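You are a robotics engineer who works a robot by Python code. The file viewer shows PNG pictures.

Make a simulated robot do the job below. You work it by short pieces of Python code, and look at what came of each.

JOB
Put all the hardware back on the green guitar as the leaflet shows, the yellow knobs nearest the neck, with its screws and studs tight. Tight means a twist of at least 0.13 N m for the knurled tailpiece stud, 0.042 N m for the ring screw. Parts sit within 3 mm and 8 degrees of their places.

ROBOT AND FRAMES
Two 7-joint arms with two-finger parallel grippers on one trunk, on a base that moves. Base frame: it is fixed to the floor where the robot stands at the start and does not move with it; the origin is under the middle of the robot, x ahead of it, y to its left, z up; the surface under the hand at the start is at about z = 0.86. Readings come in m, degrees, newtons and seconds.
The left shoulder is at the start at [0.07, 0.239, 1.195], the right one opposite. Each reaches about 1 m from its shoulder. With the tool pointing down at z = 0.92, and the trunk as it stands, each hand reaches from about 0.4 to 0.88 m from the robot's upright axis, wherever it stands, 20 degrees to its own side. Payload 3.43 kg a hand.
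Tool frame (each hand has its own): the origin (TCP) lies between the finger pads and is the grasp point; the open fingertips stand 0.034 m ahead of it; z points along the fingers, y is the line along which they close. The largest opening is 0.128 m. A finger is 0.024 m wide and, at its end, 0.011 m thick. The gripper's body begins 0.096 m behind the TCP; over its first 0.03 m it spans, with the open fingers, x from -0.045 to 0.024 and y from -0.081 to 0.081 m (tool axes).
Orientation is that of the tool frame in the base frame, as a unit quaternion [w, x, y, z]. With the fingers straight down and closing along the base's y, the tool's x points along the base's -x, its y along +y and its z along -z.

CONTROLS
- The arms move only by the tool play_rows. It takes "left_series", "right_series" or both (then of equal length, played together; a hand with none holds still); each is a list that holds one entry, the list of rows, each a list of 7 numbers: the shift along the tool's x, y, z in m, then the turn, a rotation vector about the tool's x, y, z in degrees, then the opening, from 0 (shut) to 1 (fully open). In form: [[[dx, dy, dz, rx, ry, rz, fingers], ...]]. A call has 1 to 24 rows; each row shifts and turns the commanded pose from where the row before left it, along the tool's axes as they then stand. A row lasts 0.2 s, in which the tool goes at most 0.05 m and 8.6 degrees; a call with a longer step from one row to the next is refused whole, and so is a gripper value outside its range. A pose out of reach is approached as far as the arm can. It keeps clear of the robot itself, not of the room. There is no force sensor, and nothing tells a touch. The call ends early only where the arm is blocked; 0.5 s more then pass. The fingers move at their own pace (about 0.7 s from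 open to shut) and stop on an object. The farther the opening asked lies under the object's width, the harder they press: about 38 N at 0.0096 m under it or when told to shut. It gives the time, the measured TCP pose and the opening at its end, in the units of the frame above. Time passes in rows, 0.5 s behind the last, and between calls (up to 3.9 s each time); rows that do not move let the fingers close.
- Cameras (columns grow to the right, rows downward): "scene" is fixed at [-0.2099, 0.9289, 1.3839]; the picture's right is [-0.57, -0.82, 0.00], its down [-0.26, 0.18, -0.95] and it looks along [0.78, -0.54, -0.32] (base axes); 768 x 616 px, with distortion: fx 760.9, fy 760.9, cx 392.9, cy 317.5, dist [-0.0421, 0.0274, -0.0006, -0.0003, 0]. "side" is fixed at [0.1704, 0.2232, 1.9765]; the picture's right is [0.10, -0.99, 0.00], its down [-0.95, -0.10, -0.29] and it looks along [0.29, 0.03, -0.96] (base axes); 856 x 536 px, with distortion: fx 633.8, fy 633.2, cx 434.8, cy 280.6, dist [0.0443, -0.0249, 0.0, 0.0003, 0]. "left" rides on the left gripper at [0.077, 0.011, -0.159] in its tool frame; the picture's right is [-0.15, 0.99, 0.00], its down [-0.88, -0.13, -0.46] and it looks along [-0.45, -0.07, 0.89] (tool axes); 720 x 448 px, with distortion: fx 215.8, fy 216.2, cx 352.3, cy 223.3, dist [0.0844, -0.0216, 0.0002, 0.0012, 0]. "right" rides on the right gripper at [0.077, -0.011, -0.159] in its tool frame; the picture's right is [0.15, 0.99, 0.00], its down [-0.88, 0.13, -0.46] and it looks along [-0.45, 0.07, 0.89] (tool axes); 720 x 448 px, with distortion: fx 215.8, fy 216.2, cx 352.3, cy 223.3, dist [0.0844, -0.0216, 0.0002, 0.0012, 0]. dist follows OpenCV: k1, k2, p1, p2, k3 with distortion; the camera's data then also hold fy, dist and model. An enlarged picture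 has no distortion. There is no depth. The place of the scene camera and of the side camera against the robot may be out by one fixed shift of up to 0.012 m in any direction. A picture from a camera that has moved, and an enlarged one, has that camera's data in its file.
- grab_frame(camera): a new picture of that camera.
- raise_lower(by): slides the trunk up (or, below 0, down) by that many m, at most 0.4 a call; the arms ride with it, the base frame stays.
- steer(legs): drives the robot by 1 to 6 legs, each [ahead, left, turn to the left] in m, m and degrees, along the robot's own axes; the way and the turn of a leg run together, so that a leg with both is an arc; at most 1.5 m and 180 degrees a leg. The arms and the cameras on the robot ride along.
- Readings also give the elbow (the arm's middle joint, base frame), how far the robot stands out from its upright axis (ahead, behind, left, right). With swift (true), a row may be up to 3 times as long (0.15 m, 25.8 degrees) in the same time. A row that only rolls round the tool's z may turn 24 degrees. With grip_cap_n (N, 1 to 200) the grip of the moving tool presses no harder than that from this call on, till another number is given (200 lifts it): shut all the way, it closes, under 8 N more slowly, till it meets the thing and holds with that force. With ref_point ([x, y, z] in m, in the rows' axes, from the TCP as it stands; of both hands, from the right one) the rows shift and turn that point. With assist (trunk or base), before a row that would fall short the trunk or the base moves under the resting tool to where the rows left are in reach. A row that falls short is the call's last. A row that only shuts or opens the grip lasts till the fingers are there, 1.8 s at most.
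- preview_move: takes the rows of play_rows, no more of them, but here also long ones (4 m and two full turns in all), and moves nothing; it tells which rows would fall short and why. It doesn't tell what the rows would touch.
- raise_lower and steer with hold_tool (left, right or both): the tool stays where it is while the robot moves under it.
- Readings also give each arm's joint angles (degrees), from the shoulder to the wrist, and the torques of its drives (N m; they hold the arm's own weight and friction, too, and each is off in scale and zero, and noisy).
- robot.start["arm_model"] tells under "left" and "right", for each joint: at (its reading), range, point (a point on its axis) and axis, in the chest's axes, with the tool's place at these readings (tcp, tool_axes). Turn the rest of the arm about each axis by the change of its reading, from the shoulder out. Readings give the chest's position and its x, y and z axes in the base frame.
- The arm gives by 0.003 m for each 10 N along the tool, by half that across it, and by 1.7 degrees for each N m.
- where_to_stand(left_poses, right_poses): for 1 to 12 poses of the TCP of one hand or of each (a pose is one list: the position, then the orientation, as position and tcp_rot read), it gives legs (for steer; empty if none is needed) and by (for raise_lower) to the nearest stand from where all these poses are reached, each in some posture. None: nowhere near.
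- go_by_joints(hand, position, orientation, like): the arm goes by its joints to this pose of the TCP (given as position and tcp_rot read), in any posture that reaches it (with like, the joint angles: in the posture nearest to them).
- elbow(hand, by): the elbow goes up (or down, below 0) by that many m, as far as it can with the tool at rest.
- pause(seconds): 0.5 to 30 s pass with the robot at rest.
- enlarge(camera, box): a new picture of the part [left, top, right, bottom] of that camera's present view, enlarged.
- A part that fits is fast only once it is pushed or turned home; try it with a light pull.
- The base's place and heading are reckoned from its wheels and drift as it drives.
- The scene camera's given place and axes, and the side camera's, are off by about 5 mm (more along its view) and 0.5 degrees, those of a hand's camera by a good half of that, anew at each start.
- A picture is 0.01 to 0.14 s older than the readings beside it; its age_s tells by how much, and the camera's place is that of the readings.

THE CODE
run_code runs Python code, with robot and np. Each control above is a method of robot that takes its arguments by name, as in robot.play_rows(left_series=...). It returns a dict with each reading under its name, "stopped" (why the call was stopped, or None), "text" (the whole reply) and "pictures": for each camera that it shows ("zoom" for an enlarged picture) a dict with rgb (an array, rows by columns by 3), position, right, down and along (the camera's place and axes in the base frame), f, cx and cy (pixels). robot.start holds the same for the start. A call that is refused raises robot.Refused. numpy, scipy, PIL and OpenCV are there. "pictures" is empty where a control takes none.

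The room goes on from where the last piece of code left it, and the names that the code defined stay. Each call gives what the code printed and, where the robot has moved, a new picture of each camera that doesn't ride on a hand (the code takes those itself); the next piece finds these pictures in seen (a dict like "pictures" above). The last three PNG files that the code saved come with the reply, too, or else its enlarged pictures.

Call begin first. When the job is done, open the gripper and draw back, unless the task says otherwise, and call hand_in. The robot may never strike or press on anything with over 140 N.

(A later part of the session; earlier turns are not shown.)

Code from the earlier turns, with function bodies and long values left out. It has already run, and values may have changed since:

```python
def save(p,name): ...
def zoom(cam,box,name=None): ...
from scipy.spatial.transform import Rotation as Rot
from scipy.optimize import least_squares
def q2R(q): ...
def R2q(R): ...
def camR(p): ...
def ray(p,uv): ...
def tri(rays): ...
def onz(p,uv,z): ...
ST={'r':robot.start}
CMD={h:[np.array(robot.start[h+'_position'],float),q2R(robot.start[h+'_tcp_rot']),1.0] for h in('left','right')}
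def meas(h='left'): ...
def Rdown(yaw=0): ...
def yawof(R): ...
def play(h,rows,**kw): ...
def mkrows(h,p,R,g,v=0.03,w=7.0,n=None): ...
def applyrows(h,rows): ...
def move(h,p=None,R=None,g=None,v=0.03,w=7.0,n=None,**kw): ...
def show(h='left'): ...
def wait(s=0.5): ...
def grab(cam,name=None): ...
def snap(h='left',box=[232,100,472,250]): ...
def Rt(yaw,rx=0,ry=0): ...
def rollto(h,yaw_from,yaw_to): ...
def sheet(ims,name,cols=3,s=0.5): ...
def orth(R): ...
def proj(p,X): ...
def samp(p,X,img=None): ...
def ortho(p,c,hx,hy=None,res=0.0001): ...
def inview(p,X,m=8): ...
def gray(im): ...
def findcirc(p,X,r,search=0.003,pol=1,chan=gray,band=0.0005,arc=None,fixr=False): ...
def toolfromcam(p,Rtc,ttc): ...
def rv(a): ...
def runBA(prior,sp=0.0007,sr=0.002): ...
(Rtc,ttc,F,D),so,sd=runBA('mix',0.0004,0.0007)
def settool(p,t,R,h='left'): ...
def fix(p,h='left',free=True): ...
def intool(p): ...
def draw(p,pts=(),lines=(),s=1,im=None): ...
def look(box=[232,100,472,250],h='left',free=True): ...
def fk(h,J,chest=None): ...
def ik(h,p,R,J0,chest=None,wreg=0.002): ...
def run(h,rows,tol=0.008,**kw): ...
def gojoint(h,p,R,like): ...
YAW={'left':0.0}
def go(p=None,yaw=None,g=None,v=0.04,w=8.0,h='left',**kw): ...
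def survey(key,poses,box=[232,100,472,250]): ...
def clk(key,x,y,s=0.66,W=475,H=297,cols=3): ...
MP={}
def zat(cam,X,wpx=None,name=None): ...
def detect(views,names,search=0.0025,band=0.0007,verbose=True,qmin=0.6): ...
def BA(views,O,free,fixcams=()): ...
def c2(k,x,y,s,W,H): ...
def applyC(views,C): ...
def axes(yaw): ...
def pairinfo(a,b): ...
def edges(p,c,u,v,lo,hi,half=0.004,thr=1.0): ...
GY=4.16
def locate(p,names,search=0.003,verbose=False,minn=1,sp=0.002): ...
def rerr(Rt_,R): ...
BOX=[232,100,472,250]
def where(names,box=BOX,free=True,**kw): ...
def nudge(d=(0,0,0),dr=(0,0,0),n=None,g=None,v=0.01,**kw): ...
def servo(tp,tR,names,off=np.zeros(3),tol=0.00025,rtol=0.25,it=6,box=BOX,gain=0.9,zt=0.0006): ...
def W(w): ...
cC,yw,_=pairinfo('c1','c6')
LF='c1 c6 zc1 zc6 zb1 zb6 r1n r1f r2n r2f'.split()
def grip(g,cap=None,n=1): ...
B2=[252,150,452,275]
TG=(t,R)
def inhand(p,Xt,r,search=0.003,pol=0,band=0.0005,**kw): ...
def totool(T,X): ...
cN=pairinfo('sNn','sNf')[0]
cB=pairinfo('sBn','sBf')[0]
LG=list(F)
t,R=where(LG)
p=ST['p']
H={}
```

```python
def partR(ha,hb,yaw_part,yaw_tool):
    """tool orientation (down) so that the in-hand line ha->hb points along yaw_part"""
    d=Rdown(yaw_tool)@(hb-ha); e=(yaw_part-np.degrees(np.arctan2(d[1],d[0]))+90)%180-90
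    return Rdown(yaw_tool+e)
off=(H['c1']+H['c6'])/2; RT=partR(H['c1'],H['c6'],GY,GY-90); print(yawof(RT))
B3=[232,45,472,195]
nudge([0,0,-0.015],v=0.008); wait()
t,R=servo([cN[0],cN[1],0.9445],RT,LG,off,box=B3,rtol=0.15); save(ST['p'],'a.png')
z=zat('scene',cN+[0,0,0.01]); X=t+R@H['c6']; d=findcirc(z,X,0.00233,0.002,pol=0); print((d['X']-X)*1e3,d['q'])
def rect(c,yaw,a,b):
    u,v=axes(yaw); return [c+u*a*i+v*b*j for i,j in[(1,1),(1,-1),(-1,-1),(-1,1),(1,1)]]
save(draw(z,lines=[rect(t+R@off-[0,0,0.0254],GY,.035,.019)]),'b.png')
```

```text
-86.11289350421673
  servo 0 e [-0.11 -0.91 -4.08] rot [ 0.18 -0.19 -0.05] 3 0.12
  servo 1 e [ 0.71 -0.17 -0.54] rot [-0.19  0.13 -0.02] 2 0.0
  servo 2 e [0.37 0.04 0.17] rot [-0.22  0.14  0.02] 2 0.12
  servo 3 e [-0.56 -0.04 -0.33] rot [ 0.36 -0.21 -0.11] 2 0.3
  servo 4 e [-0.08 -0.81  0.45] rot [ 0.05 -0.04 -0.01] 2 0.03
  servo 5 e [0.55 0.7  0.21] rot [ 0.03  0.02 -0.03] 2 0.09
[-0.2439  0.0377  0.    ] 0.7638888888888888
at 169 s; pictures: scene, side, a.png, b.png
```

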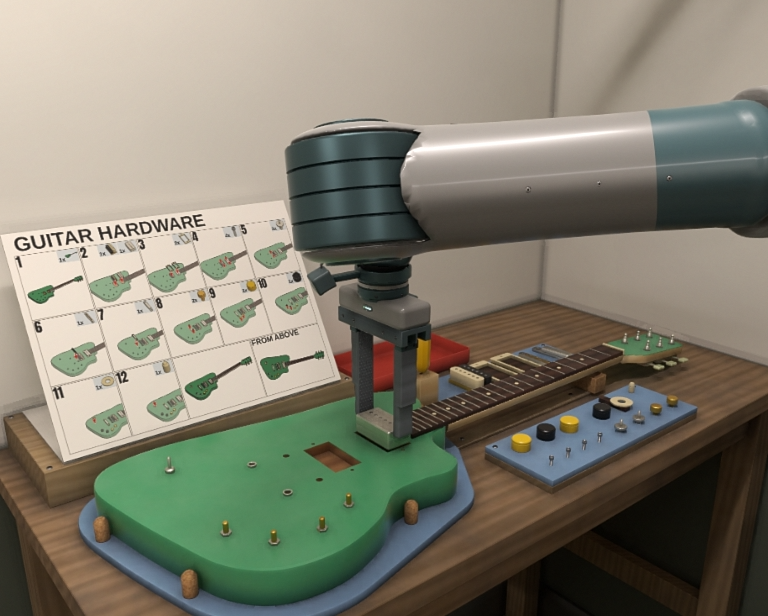

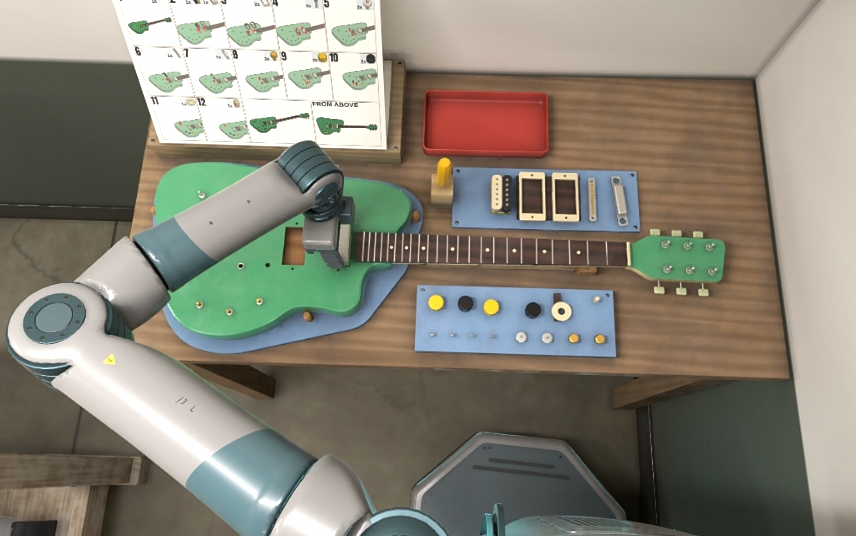

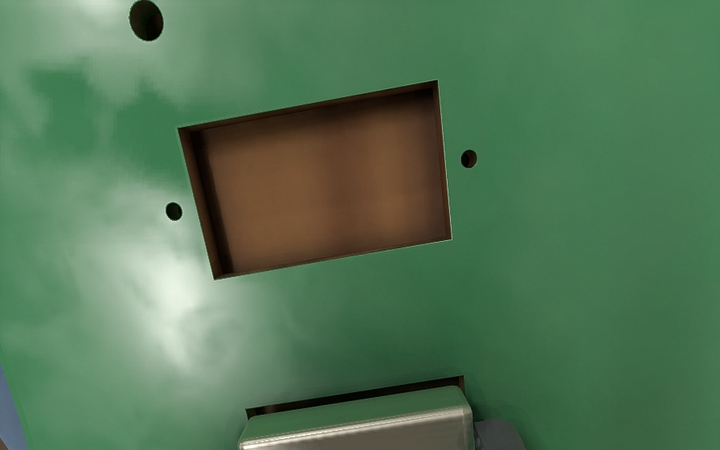

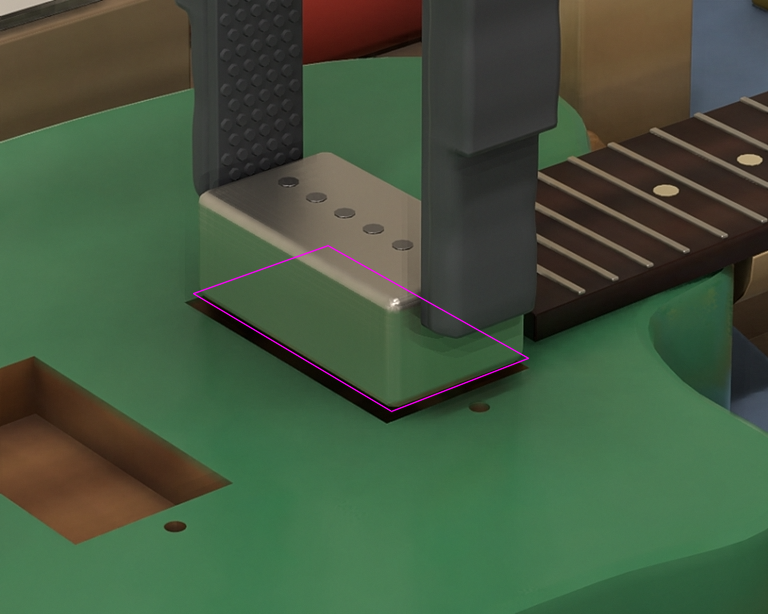

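```python
nudge([0,0,0.008],v=0.004); wait()
B3=[232,30,472,180]
def trial(steps,n=1,w=0.5):
    t0,R0=where(LG,B3); c0=CMD['left'][0].copy(); 
    for d in steps:
        ta=ST['r']['t']; nudge(np.array(d)*1e-3,n=n); tb=ST['r']['t']
        if w: wait(w)
        t,R=where(LG,B3); print('cmd',((CMD['left'][0]-c0)*1e3).round(2),'act',((t-t0)*1e3).round(2),'tip',((t+R[:,2]*.04-t0-R0[:,2]*.04)*1e3).round(2),'rot',rerr(R,R0).round(2),round(tb-ta,1),len(ST['p']['used']))
trial([[0,0,0]]*2+[[.2,0,0]]*6+[[-.2,0,0]]*6+[[0,.2,0]]*6+[[0,-.2,0]]*6+[[0,0,-.5]]*6+[[0,0,0]]*2)
```

```text
cmd [0. 0. 0.] act [ 0.   -0.04 -0.05] tip [ 0.01 -0.04 -0.05] rot [ 0.   -0.   -0.01] 0.2 3
cmd [0. 0. 0.] act [-0.01 -0.04 -0.08] tip [-0.   -0.04 -0.08] rot [-0.   -0.   -0.01] 0.3 3
cmd [0.2 0.  0. ] act [-0.01 -0.03 -0.05] tip [-0.01 -0.03 -0.05] rot [ 0.  0. -0.] 0.3 3
cmd [0.4 0.  0. ] act [-0.01 -0.03 -0.05] tip [-0.01 -0.03 -0.05] rot [ 0. -0. -0.] 0.3 3
cmd [0.6 0.  0. ] act [ 0.76  0.34 -0.39] tip [ 0.74  0.33 -0.39] rot [-0.02  0.02 -0.04] 0.3 3
cmd [0.8 0.  0. ] act [ 0.86  0.33 -0.28] tip [ 0.85  0.32 -0.28] rot [-0.01  0.01 -0.04] 0.3 3
cmd [1. 0. 0.] act [ 0.84  0.35 -0.31] tip [ 0.83  0.34 -0.31] rot [-0.01  0.01 -0.04] 0.3 3
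cmd [1.2 0.  0. ] act [ 1.77 -0.41 -0.47] tip [ 1.75 -0.46 -0.47] rot [-0.07  0.03 -0.02] 0.9 3
cmd [1. 0. 0.] act [ 1.5   0.42 -0.17] tip [ 1.47  0.36 -0.17] rot [-0.09  0.04 -0.01] 0.3 3
cmd [0.8 0.  0. ] act [ 1.42 -0.3  -1.06] tip [ 1.44 -0.3  -1.06] rot [ 0.   -0.02  0.02] 0.6 3
cmd [0.6 0.  0. ] act [ 1.43 -0.29 -1.08] tip [ 1.44 -0.29 -1.08] rot [ 0.   -0.02  0.02] 0.2 3
cmd [0.4 0.  0. ] act [ 0.63 -0.29 -0.81] tip [ 0.6  -0.3  -0.81] rot [-0.02  0.04  0.  ] 0.5 3
cmd [0.2 0.  0. ] act [ 0.61 -0.29 -0.8 ] tip [ 0.58 -0.3  -0.8 ] rot [-0.02  0.04  0.  ] 0.2 3
cmd [0. 0. 0.] act [ 0.6  -0.32 -0.81] tip [ 0.57 -0.33 -0.81] rot [-0.02  0.04 -0.  ] 0.3 3
cmd [0.  0.2 0. ] act [ 0.16  0.53 -0.42] tip [ 0.18  0.48 -0.42] rot [-0.07 -0.04 -0.04] 0.4 3
cmd [0.  0.4 0. ] act [ 0.18  0.53 -0.41] tip [ 0.2   0.48 -0.41] rot [-0.07 -0.04 -0.04] 0.3 3
cmd [0.  0.6 0. ] act [ 1.02  0.69 -0.28] tip [ 0.97  0.67 -0.28] rot [-0.02  0.07  0.05] 0.6 3
cmd [0.  0.8 0. ] act [ 1.    0.69 -0.27] tip [ 0.95  0.68 -0.27] rot [-0.02  0.07  0.05] 0.2 3
cmd [0. 1. 0.] act [ 0.99  0.72 -0.26] tip [ 0.94  0.71 -0.26] rot [-0.02  0.07  0.05] 0.3 3
cmd [0.  1.2 0. ] act [ 0.98  0.7  -0.24] tip [ 0.93  0.69 -0.24] rot [-0.02  0.07  0.05] 0.3 3
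cmd [0. 1. 0.] act [ 0.99  0.71 -0.26] tip [ 0.94  0.7  -0.26] rot [-0.02  0.07  0.05] 0.3 3
cmd [0.  0.8 0. ] act [ 0.9   0.67 -0.37] tip [ 0.85  0.65 -0.37] rot [-0.02  0.07  0.05] 0.3 3
cmd [0.  0.6 0. ] act [ 1.23 -0.43 -0.41] tip [ 1.28 -0.41 -0.41] rot [ 0.02 -0.07 -0.03] 1.2 3
cmd [0.  0.4 0. ] act [ 0.48 -0.42 -0.1 ] tip [ 0.5  -0.43 -0.1 ] rot [-0.02 -0.03  0.  ] 0.4 3
cmd [0.  0.2 0. ] act [ 0.48 -0.41 -0.09] tip [ 0.5  -0.42 -0.09] rot [-0.02 -0.04  0.  ] 0.2 3
cmd [0. 0. 0.] act [ 0.51 -0.98  0.28] tip [ 0.51 -1.03  0.28] rot [-0.07 -0.01  0.02] 0.3 3
cmd [ 0.   0.  -0.5] act [ 0.52 -0.98  0.27] tip [ 0.53 -1.02  0.27] rot [-0.07 -0.01  0.02] 0.3 3
cmd [ 0.  0. -1.] act [ 1.06 -0.82 -0.62] tip [ 1.04 -0.83 -0.62] rot [-0.01  0.02  0.02] 0.7 3
cmd [ 0.   0.  -1.5] act [ 0.73 -0.06 -1.47] tip [ 0.7  -0.05 -1.47] rot [ 0.02  0.03 -0.  ] 0.5 3
cmd [ 0.  0. -2.] act [-0.25 -0.47 -1.77] tip [-0.25 -0.44 -1.77] rot [ 0.04 -0.01  0.01] 0.6 3
cmd [ 0.   0.  -2.5] act [-0.3  -1.02 -2.37] tip [-0.28 -1.04 -2.37] rot [-0.02 -0.03  0.03] 0.5 3
cmd [ 0.  0. -3.] act [ 0.2  -0.8  -3.12] tip [ 0.22 -0.84 -3.12] rot [-0.05 -0.04  0.02] 0.5 3
cmd [ 0.  0. -3.] act [ 0.21 -0.8  -3.11] tip [ 0.24 -0.83 -3.11] rot [-0.05 -0.04  0.02] 0.2 3
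cmd [ 0.  0. -3.] act [ 0.22 -0.78 -3.07] tip [ 0.25 -0.81 -3.07] rot [-0.05 -0.04  0.03] 0.3 3
at 201 s; pictures: scene, side, 369_zoom.png, 372_zoom.png, 375_zoom.png
```

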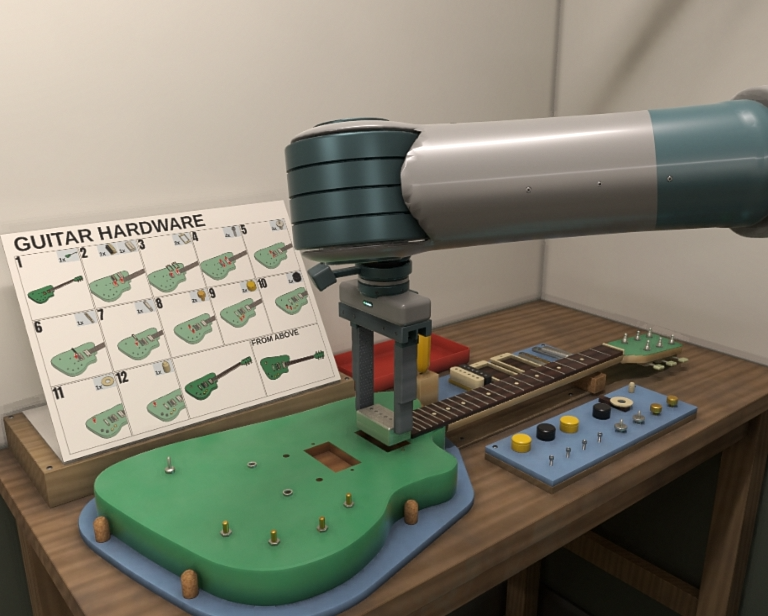

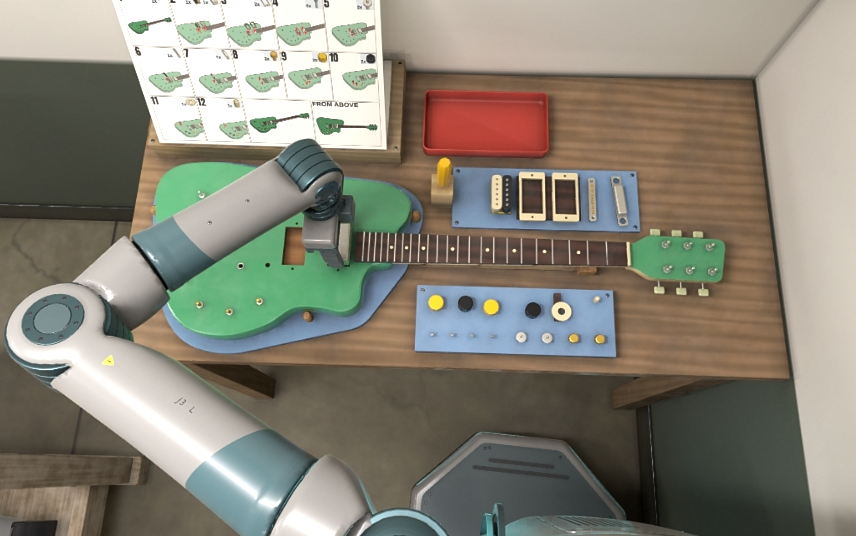

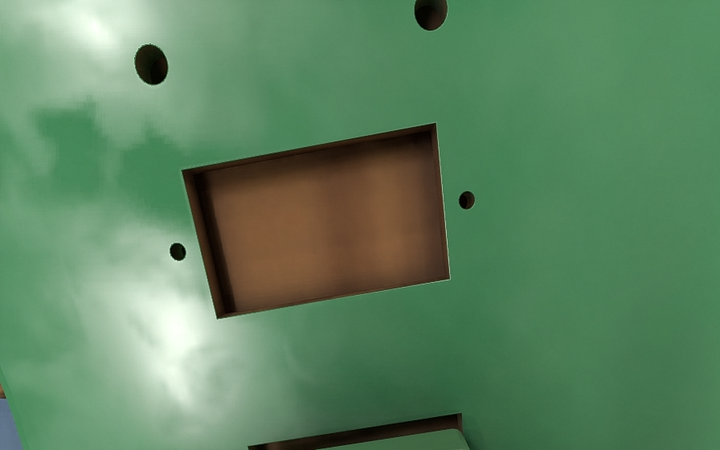

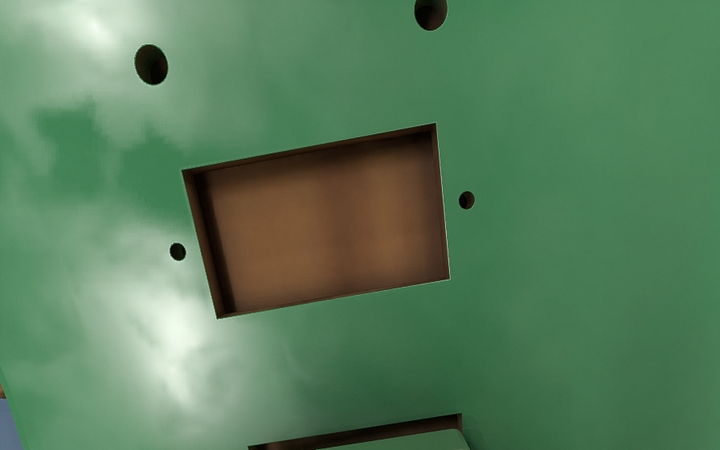

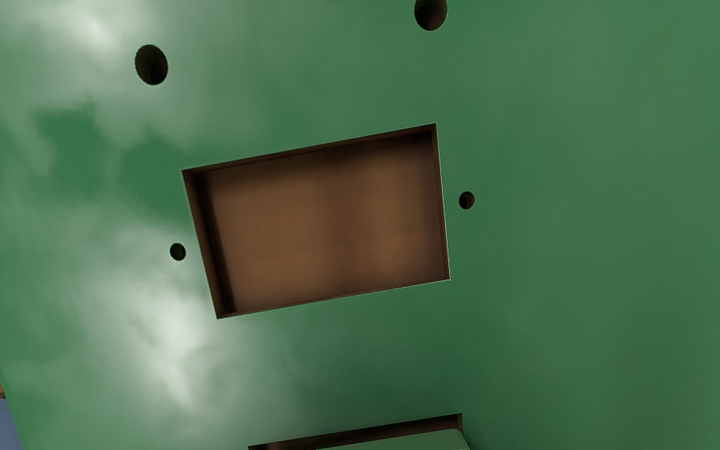

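```python
BI={'b':[], 'r':[]}
def cmdpt(off): return CMD['left'][0]+CMD['left'][1]@off
def setpt(tp,off,R=None,n=None,v=0.005,**kw):
    R=CMD['left'][1] if R is None else R
    YAW['left']+=(yawof(R)-yawof(CMD['left'][1])+180)%360-180
    return move('left',np.array(tp)-R@off,R,n=n,v=v,**kw)
def bias(): return np.mean(BI['b'][-6:],0)
def servo(tp,tR,names,off=np.zeros(3),tol=0.0003,rtol=0.3,it=8,box=BOX,zt=0.0007,reset=True,minit=2,quiet=False,meas_fn=None):
    if reset: BI['b']=[];BI['r']=[]
    tp=np.array(tp,float)
    for i in range(it):
        t,R=where(names,box) if meas_fn is None else meas_fn(); a=t+R@off; e=tp-a; er=rerr(tR,R)
        b=a-cmdpt(off)
        if not BI['b'] or np.linalg.norm(a-BI['last'])>0.00015: BI['b'].append(b); BI['r'].append(rerr(R,CMD['left'][1]))
        BI['last']=a
        ok=np.linalg.norm(e[:2])<tol and abs(e[2])<zt and np.abs(er).max()<rtol
        if not quiet or ok or i==it-1: print('  servo',i,'e',(e*1e3).round(2),'rot',er.round(2),'b',(b*1e3).round(2),len(ST['p']['used']),round(ST['p']['resid'],2))
        if (ok and i>=minit-1) or i==it-1: break
        Rc=rv(-np.radians(np.mean(BI['r'][-6:],0)))@tR
        if np.abs(rerr(Rc,CMD['left'][1])).max()<0.12: Rc=CMD['left'][1]
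        goal=tp-bias(); d=goal-cmdpt(off)
        if np.linalg.norm(d)<0.0007:   # unstick by a small hop upward
            rows=mkrows('left',goal+[0,0,0.0015]-Rc@off,Rc,CMD['left'][2],n=1); run('left',rows)
        setpt(goal,off,Rc); wait(0.5)
    return t,R
def descend(xy,zs,names,off,box=BOX,lagmax=0.002,meas_fn=None,v=0.003):
    for z in zs:
        tp=np.array([xy[0],xy[1],z]); setpt(tp-bias(),off,v=v); wait(0.5)
        t,R=where(names,box,free=False) if meas_fn is None else meas_fn(); a=t+R@off; e=a-tp
        print('  z cmd %.4f act %.4f dev'%(z,a[2]),(e*1e3).round(2),'tilt',rerr(R,CMD['left'][1]).round(2),'w',ST['r']['left_gripper_width'],len(ST['p']['used']))
        if e[2]>lagmax: print('  contact'); return t,R,False
    return t,R,True
servo([cN[0],cN[1],0.9440],RT,LG,off,box=B3,minit=4)
t,R,ok=descend(cN,[0.941,0.938,0.934,0.930,0.928,0.9265],LG,off,B3)
save(look([252,130,452,255]),'a.png'); zat('scene',cN+[0,0,0.01],name='b.png');
```

```text
servo 0 e [ 0.61  1.23 -5.41] rot [ 0.03  0.05 -0.05] b [-1.01  0.31 -1.09] 3 0.19
  servo 1 e [ 0.56 -0.36 -0.54] rot [ 0.05 -0.07  0.02] b [-1.58  0.67 -0.55] 3 0.18
  servo 2 e [0.05 0.03 0.04] rot [ 0.02  0.05 -0.01] b [-1.35  0.46 -0.86] 3 0.06
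  servo 3 e [-1.23 -0.03  0.42] rot [ 0.02  0.   -0.02] b [-0.08  0.51 -1.26] 3 0.06
  servo 4 e [-0.78 -0.03  0.04] rot [-0.07 -0.02  0.02] b [-0.22  0.51 -0.98] 3 0.19
  servo 5 e [ 0.07 -0.04 -0.38] rot [-0.01  0.05 -0.02] b [-0.91  0.53 -0.57] 3 0.07
  z cmd 0.9410 act 0.9406 dev [ 0.36 -0.44 -0.41] tilt [-0.12  0.16 -0.12] w 0.0691 3
  z cmd 0.9380 act 0.9378 dev [ 0.65 -0.29 -0.23] tilt [-0.08  0.19 -0.13] w 0.0691 3
  z cmd 0.9340 act 0.9338 dev [ 0.48 -0.42 -0.21] tilt [-0.1   0.12 -0.09] w 0.0691 3
  z cmd 0.9300 act 0.9301 dev [ 0.19 -0.5   0.1 ] tilt [-0.17  0.11 -0.08] w 0.0691 3
  z cmd 0.9280 act 0.9288 dev [ 0.54 -0.29  0.85] tilt [-0.11  0.15 -0.1 ] w 0.0691 3
  z cmd 0.9265 act 0.9288 dev [ 0.53 -0.46  2.33] tilt [-0.09  0.15 -0.1 ] w 0.0691 3
  contact
at 215 s; pictures: scene, side, a.png, b.png
```

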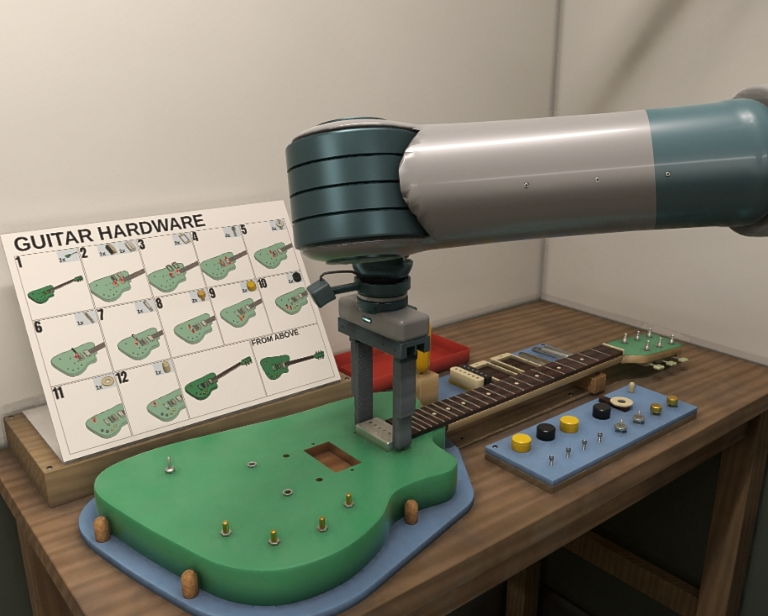

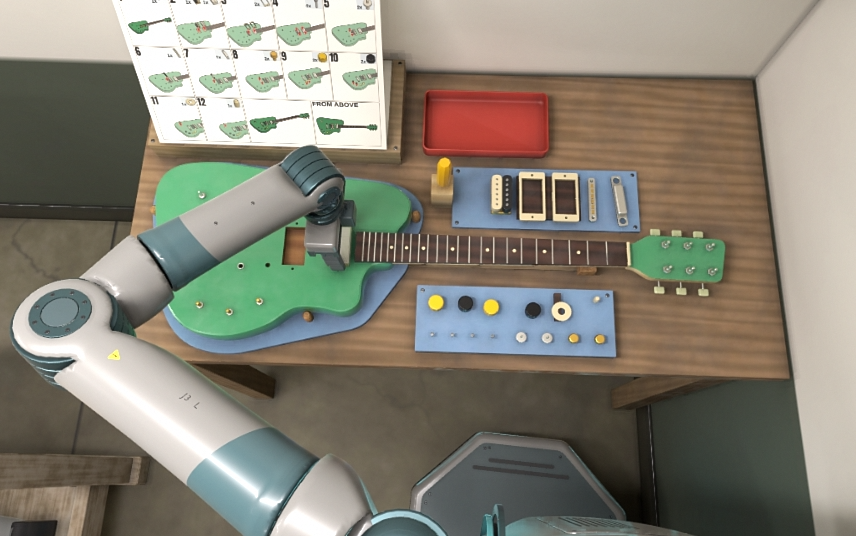

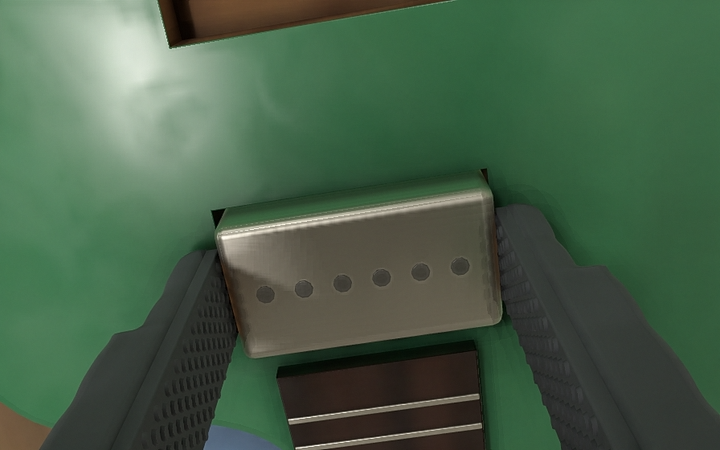

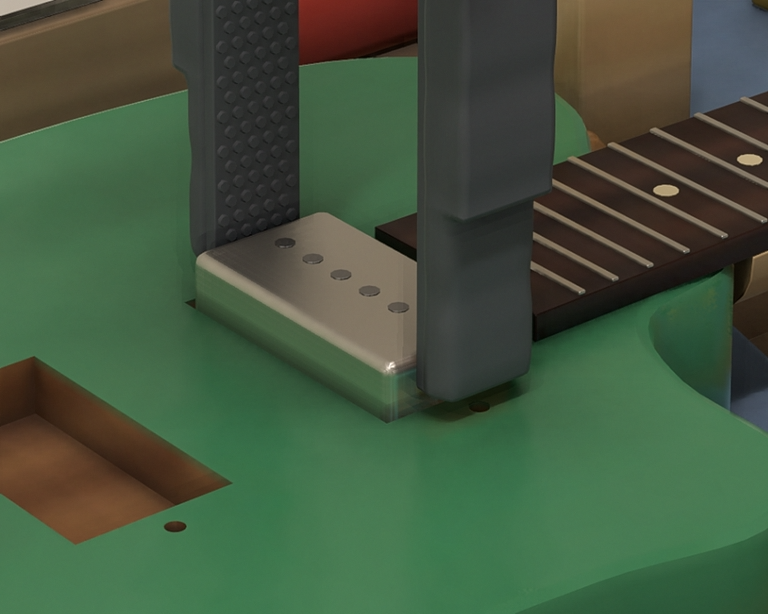

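```python
nudge([0,0,0.0015],n=1); grip(W(0.085)); nudge([0,0,0.03],v=0.01); wait()
t,R=where(LG,[232,70,472,220]); p=ST['p']; save(p,'a.png')
uG,vG=axes(GY)
for n,s in(('c1',-1),('c6',1)):
    X=cN+uG*0.025*s; X[2]=0.9288; d=findcirc(p,X,0.00233,0.002,pol=0); print(n,(d['X']-X)*1e3,d['q']); MP[n]['X']=d['X']
cZ=(pairinfo('zc1','zc6')[0]+pairinfo('zb1','zb6')[0])/2
go([0.53,0.40,1.06],g=W(0.056)); go([0.58,0.147,1.06],-60); go([cZ[0],cZ[1],1.06],GY); go([cZ[0],cZ[1],0.95],v=0.025); wait()
LF='zc1 zc6 zb1 zb6 r1n r1f r2n r2f brn brf'.split()
servo([cZ[0],cZ[1],0.94],Rdown(GY),LF,tol=0.0006,it=4,minit=3); save(ST['p'],'b.png')
```

```text
c1 [ 0.5729 -0.6331  0.    ] 0.9583333333333334
c6 [ 0.658  -0.6421  0.    ] 0.9722222222222222
  servo 0 e [  2.23  -0.64 -10.52] rot [-0.06 -0.11  0.3 ] b [-2.23  0.64  0.52] 6 0.24
  servo 1 e [ 0.43 -0.21  0.34] rot [-0.16  0.33 -0.17] b [-2.65  0.84  0.18] 6 0.17
  servo 2 e [-0.24 -0.11  0.19] rot [ 0.26  0.03 -0.14] b [-2.2   0.85  0.16] 6 0.11
at 230 s; pictures: scene, side, a.png, b.png
```

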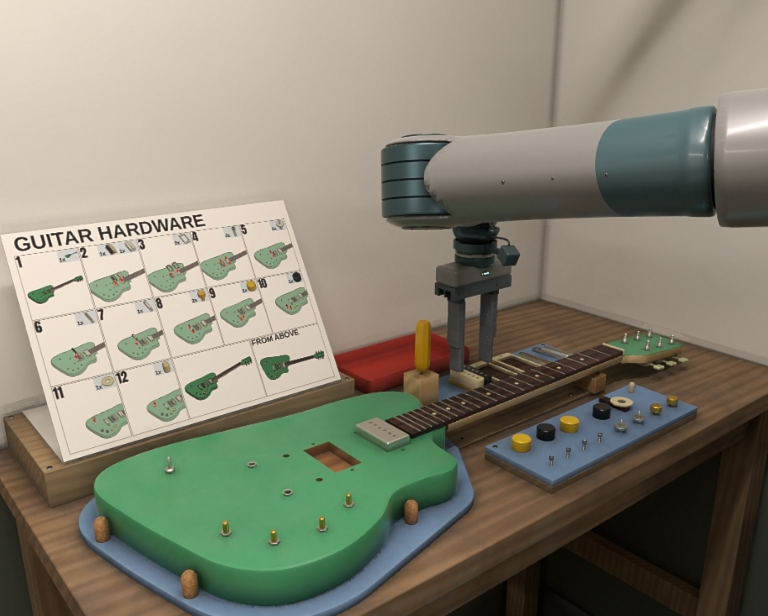

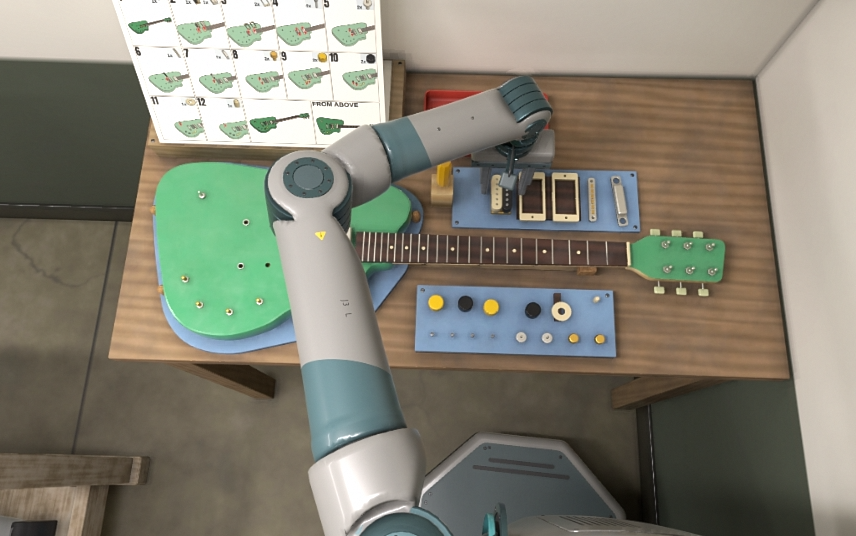

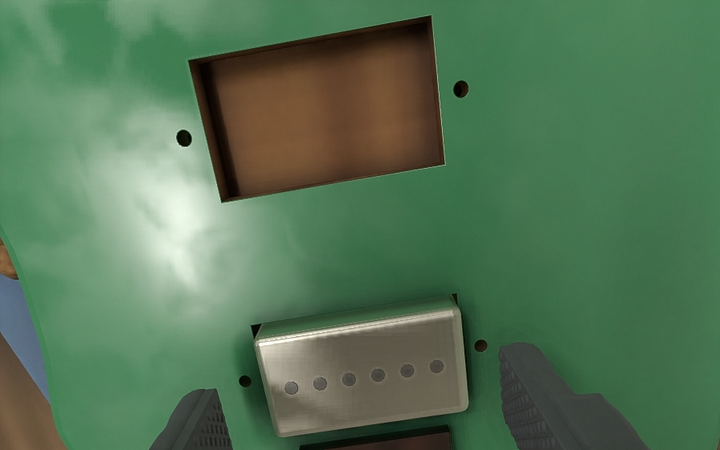

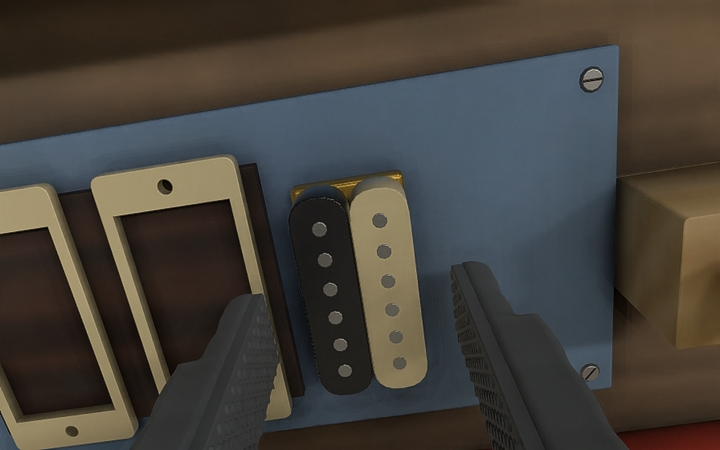

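```python
Z3=np.zeros(3)
t,R,ok=descend(cZ,[0.93,0.921],LF,Z3,B2,v=0.005)
print(grip(0,30))
t,R=where(['r1n','r1f','r2n','r2f'],BOX); TG=(t,R); print(t,ST['p']['used']); save(ST['p'],'a.png')
nudge([0,0,0.02],v=0.007); nudge([0,0,0.09],v=0.03); nudge([-0.12,0,0],v=0.04)
go([cB[0],cB[1],1.03],GY-180); go([cB[0],cB[1],0.985],v=0.02); wait(); show()
t,R=where(LG,BOX); p=ST['p']; print(t,p['used'],p['resid'])
H={}
for n in('zc1','zc6','zb1','zb6'):
    X=totool(TG,MP[n]['X']); d=inhand(p,X,MP[n]['r']); H[n]=d['X']; print(n,X*1e3,d['X']*1e3,d['q'],d['r'])
save(p,'b.png'); zat('scene',cB+[0,0,0.02],name='c.png');
```

```text
z cmd 0.9300 act 0.9287 dev [-0.09 -0.77 -1.26] tilt [-0.29  0.08 -0.16] w 0.0564 6
  z cmd 0.9210 act 0.9201 dev [ 0.01 -0.64 -0.89] tilt [-0.3   0.07 -0.08] w 0.0564 5
0.0373
[0.672  0.1463 0.9206] ['r1n']
left t 245.4 pos [0.5201 0.507  0.9876] err mm [-0.1999  1.1129  2.6   ] rot err [-0.22 -0.04  0.05] w 0.0373 J [89.4, 74.2, -103.3, 104.3, 86.2, -76.3, -145.3]
[0.5203 0.5068 0.9872] ['sNn', 'sNf', 'sBf', 'pf', 'bn', 'bf'] 0.20362228465700127
zc1 [25.0907 10.1578 25.6516] [25.1233  9.6369 25.6516] 1.0 0.002346339186993977
zc6 [-24.8729  10.0641  25.6396] [-24.9811   9.4927  25.6396] 0.8194444444444444 0.00204664246619519
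zb1 [25.1836 -8.7941 25.5436] [25.2639 -9.3004 25.5436] 0.9444444444444444 0.002335835428789277
zb6 [-24.8092  -8.8716  25.5145] [-24.8028  -9.5349  25.5145] 1.0 0.0021235945451641915
at 245 s; pictures: scene, side, a.png, b.png, c.png
```

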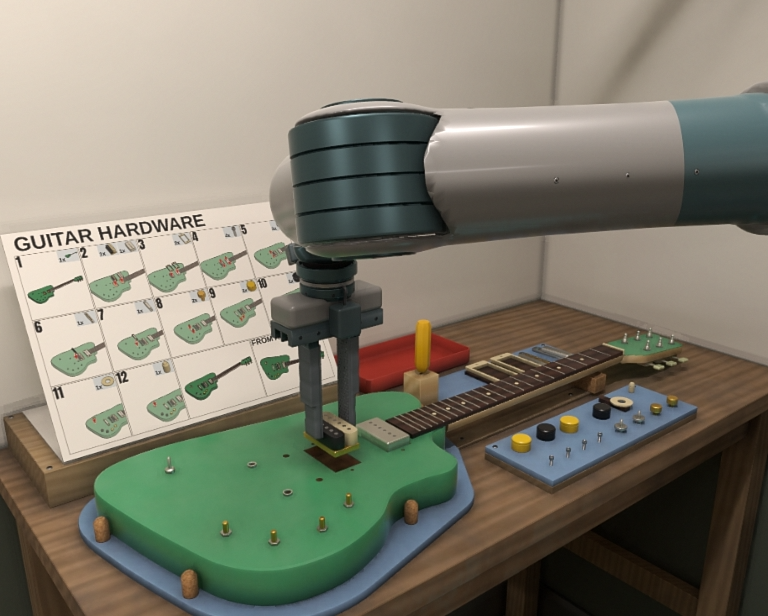

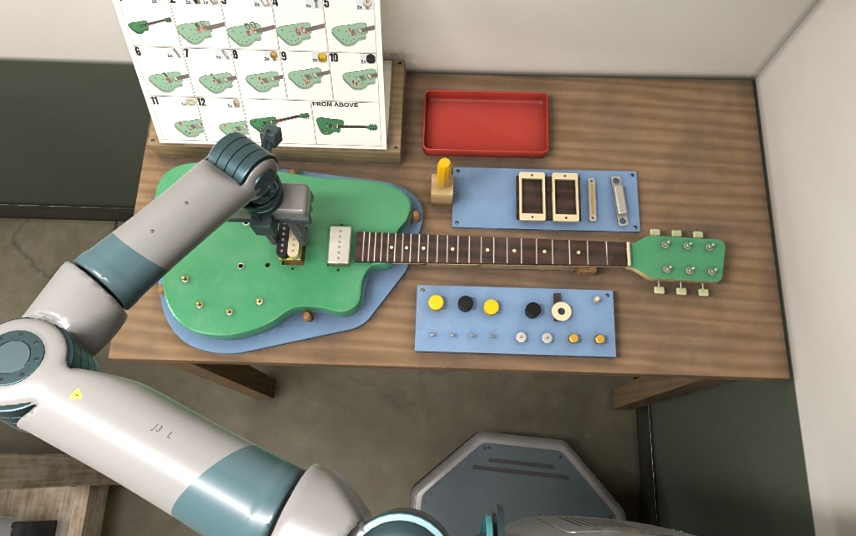

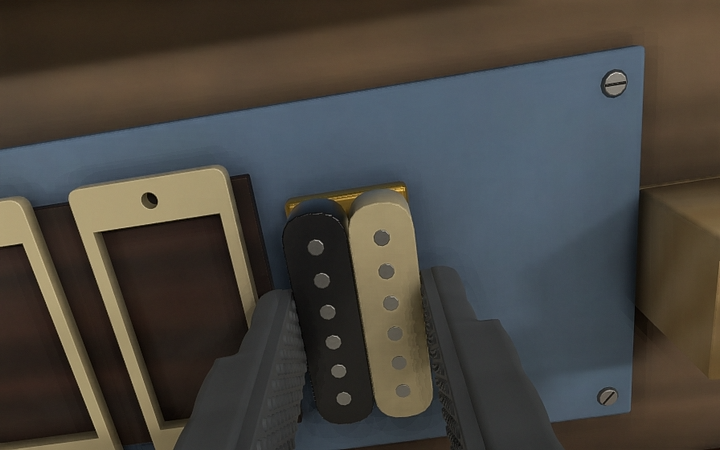

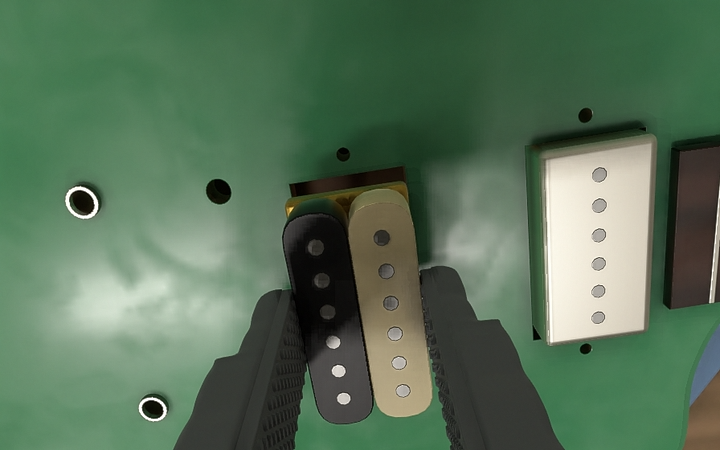

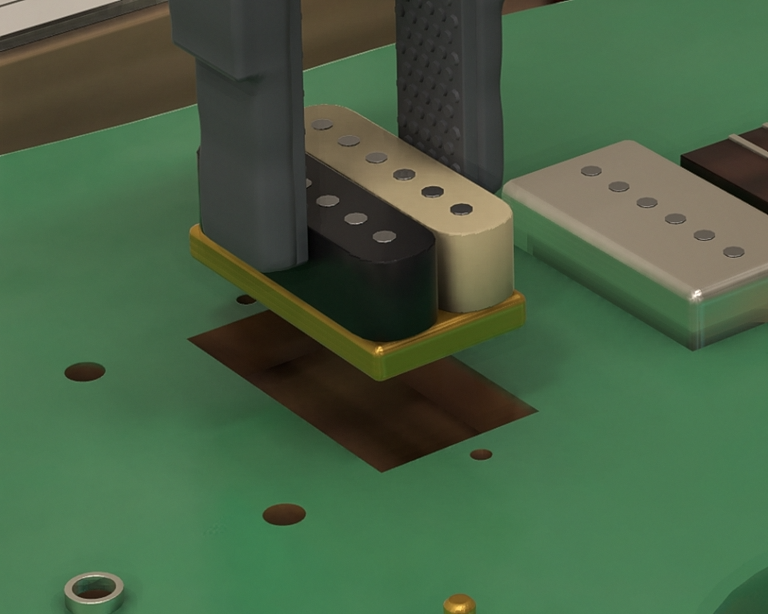

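```python
off=np.mean(list(H.values()),0); RT=partR((H['zc1']+H['zb1'])/2,(H['zc6']+H['zb6'])/2,GY,GY-180); print(off,yawof(RT))
t,R=servo([cB[0],cB[1],0.9445],RT,LG,off,minit=5,it=8,tol=0.0004)
z=zat('scene',cB+[0,0,0.01]); X=t+R@H['zc6']; d=findcirc(z,X,0.00233,0.002,pol=0); print((d['X']-X)*1e3,d['q'])
t,R,ok=descend(cB,[0.941,0.938,0.934,0.930,0.928,0.9265],LG,off)
save(ST['p'],'a.png'); zat('scene',cB+[0,0,0.01],name='b.png');
```

```text
[0.0002 0.0001 0.0256] -175.62334794305545
  servo 0 e [ -0.19  -0.72 -17.08] rot [0.28 0.1  0.29] b [0.   0.79 2.16] 6 0.21
  servo 1 e [0.15 0.6  0.77] rot [-0.48 -0.05  0.33] b [-0.15  0.19  1.4 ] 6 0.1
  servo 2 e [0.09 0.37 0.46] rot [ 0.14 -0.09 -0.07] b [-0.16  0.12  1.32] 6 0.07
  servo 3 e [-0.25  0.73  1.24] rot [ 0.21 -0.07 -0.07] b [ 0.15 -0.36  0.39] 6 0.27
  servo 4 e [0.56 0.21 0.78] rot [ 0.13 -0.19 -0.08] b [-0.6  -0.03  0.53] 6 0.12
  servo 5 e [ 0.43 -0.55  1.  ] rot [ 0.17 -0.09 -0.08] b [-0.59  0.69  0.16] 6 0.21
  servo 6 e [ 0.02 -0.09  0.72] rot [ 0.17 -0.08 -0.07] b [-0.25  0.32  0.27] 6 0.19
  servo 7 e [ 1.08 -0.12  0.74] rot [ 0.19 -0.13 -0.08] b [-1.35  0.27 -0.06] 6 0.14
[ 0.4666 -0.1733  0.    ] 0.6944444444444444
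  z cmd 0.9410 act 0.9409 dev [-0.03  0.54 -0.08] tilt [-0.2   0.13 -0.06] w 0.0373 6
  z cmd 0.9380 act 0.9380 dev [-0.12 -0.12  0.01] tilt [-0.17  0.17 -0.09] w 0.0373 5
  z cmd 0.9340 act 0.9343 dev [-0.39 -0.41  0.32] tilt [-0.2   0.26 -0.06] w 0.0373 5
  z cmd 0.9300 act 0.9302 dev [-0.24 -0.53  0.17] tilt [-0.05  0.15 -0.13] w 0.0373 6
  z cmd 0.9280 act 0.9288 dev [-0.41 -0.48  0.77] tilt [-0.06  0.05 -0.07] w 0.0373 6
  z cmd 0.9265 act 0.9287 dev [-0.19 -0.49  2.22] tilt [ 0.06  0.06 -0.03] w 0.0373 6
  contact
at 264 s; pictures: scene, side, a.png, b.png
```

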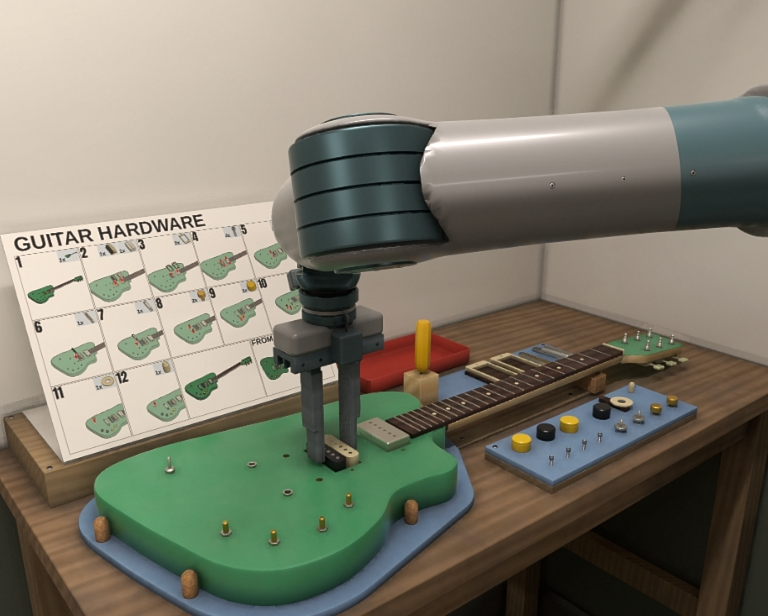

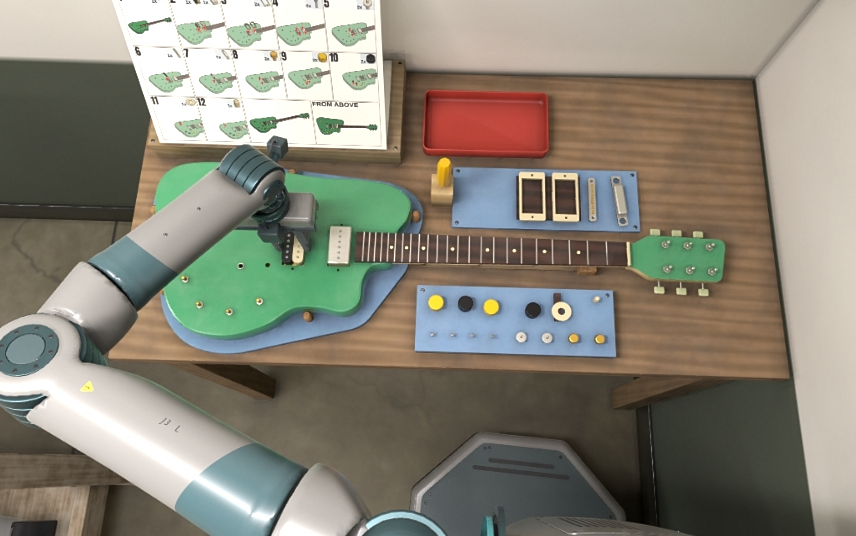

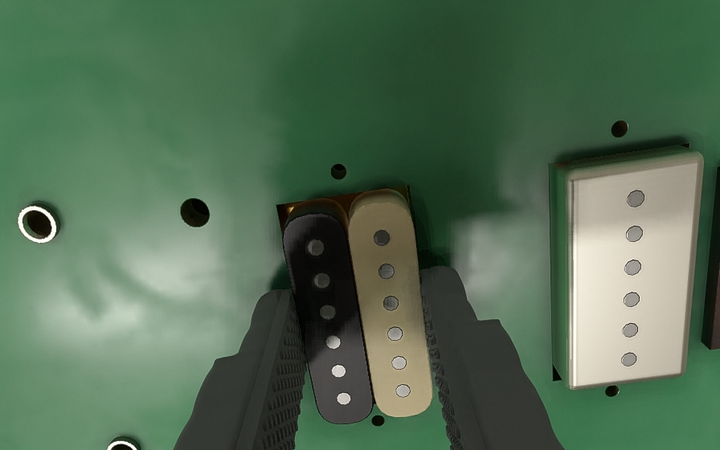

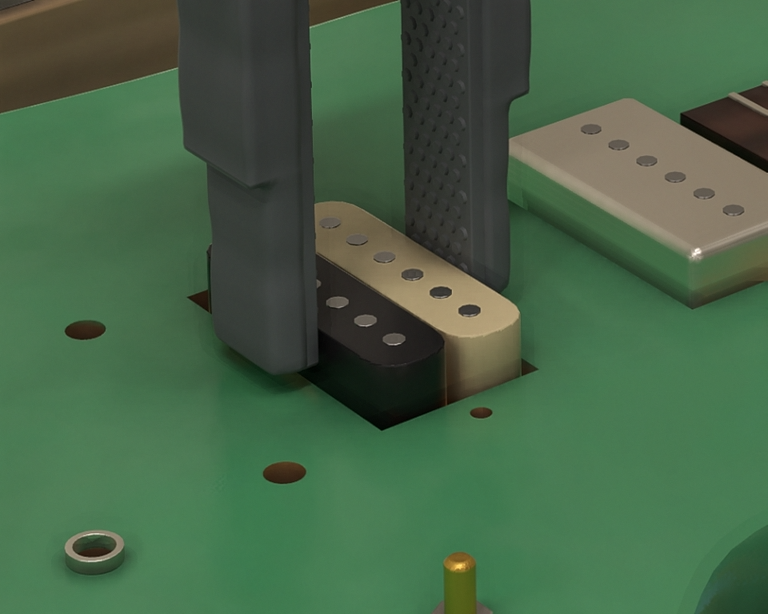

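```python
t,R=where(LG,BOX,free=False); w=ST['r']['left_gripper_width']/2
z=zat('scene',cB+[0,0.01,0.01],wpx=80)
def fingerlines(t,R,w,zt=0.034):
    L=[]
    for s in(1,-1):
        L.append([t+R@np.array(x) for x in[[.012,s*w,0.01],[.012,s*w,zt],[-.012,s*w,zt],[-.012,s*w,0.01]]])
        L.append([t+R@np.array(x) for x in[[.012,s*w,zt],[.012,s*(w+.011),zt],[-.012,s*(w+.011),zt],[-.012,s*w,zt]]])
    return L
save(draw(z,lines=fingerlines(t,R,w+0.0004),s=1.5),'a.png')
nudge([0,0,0.0015],n=1); grip(W(0.052)); nudge([0,0,0.03],v=0.01); wait()
t,R=where(LG,BOX); p=ST['p']; save(p,'b.png')
for n,s,q in(('zc1',1,-1),('zc6',-1,-1),('zb1',1,1),('zb6',-1,1)):
    X=cB+uG*0.025*s+vG*0.0095*q; X[2]=0.9288; d=findcirc(p,X,0.00233,0.002,pol=0); print(n,(d['X']-X)*1e3,d['q']); MP[n]['X']=d['X']
```

```text
zc1 [0.4407 0.1083 0.    ] 0.9444444444444444
zc6 [ 0.6976 -0.1275  0.    ] 0.6388888888888888
zb1 [0.451 0.066 0.   ] 1.0
zb6 [0.3454 0.0216 0.    ] 1.0
at 268 s; pictures: scene, side, a.png, b.png
```

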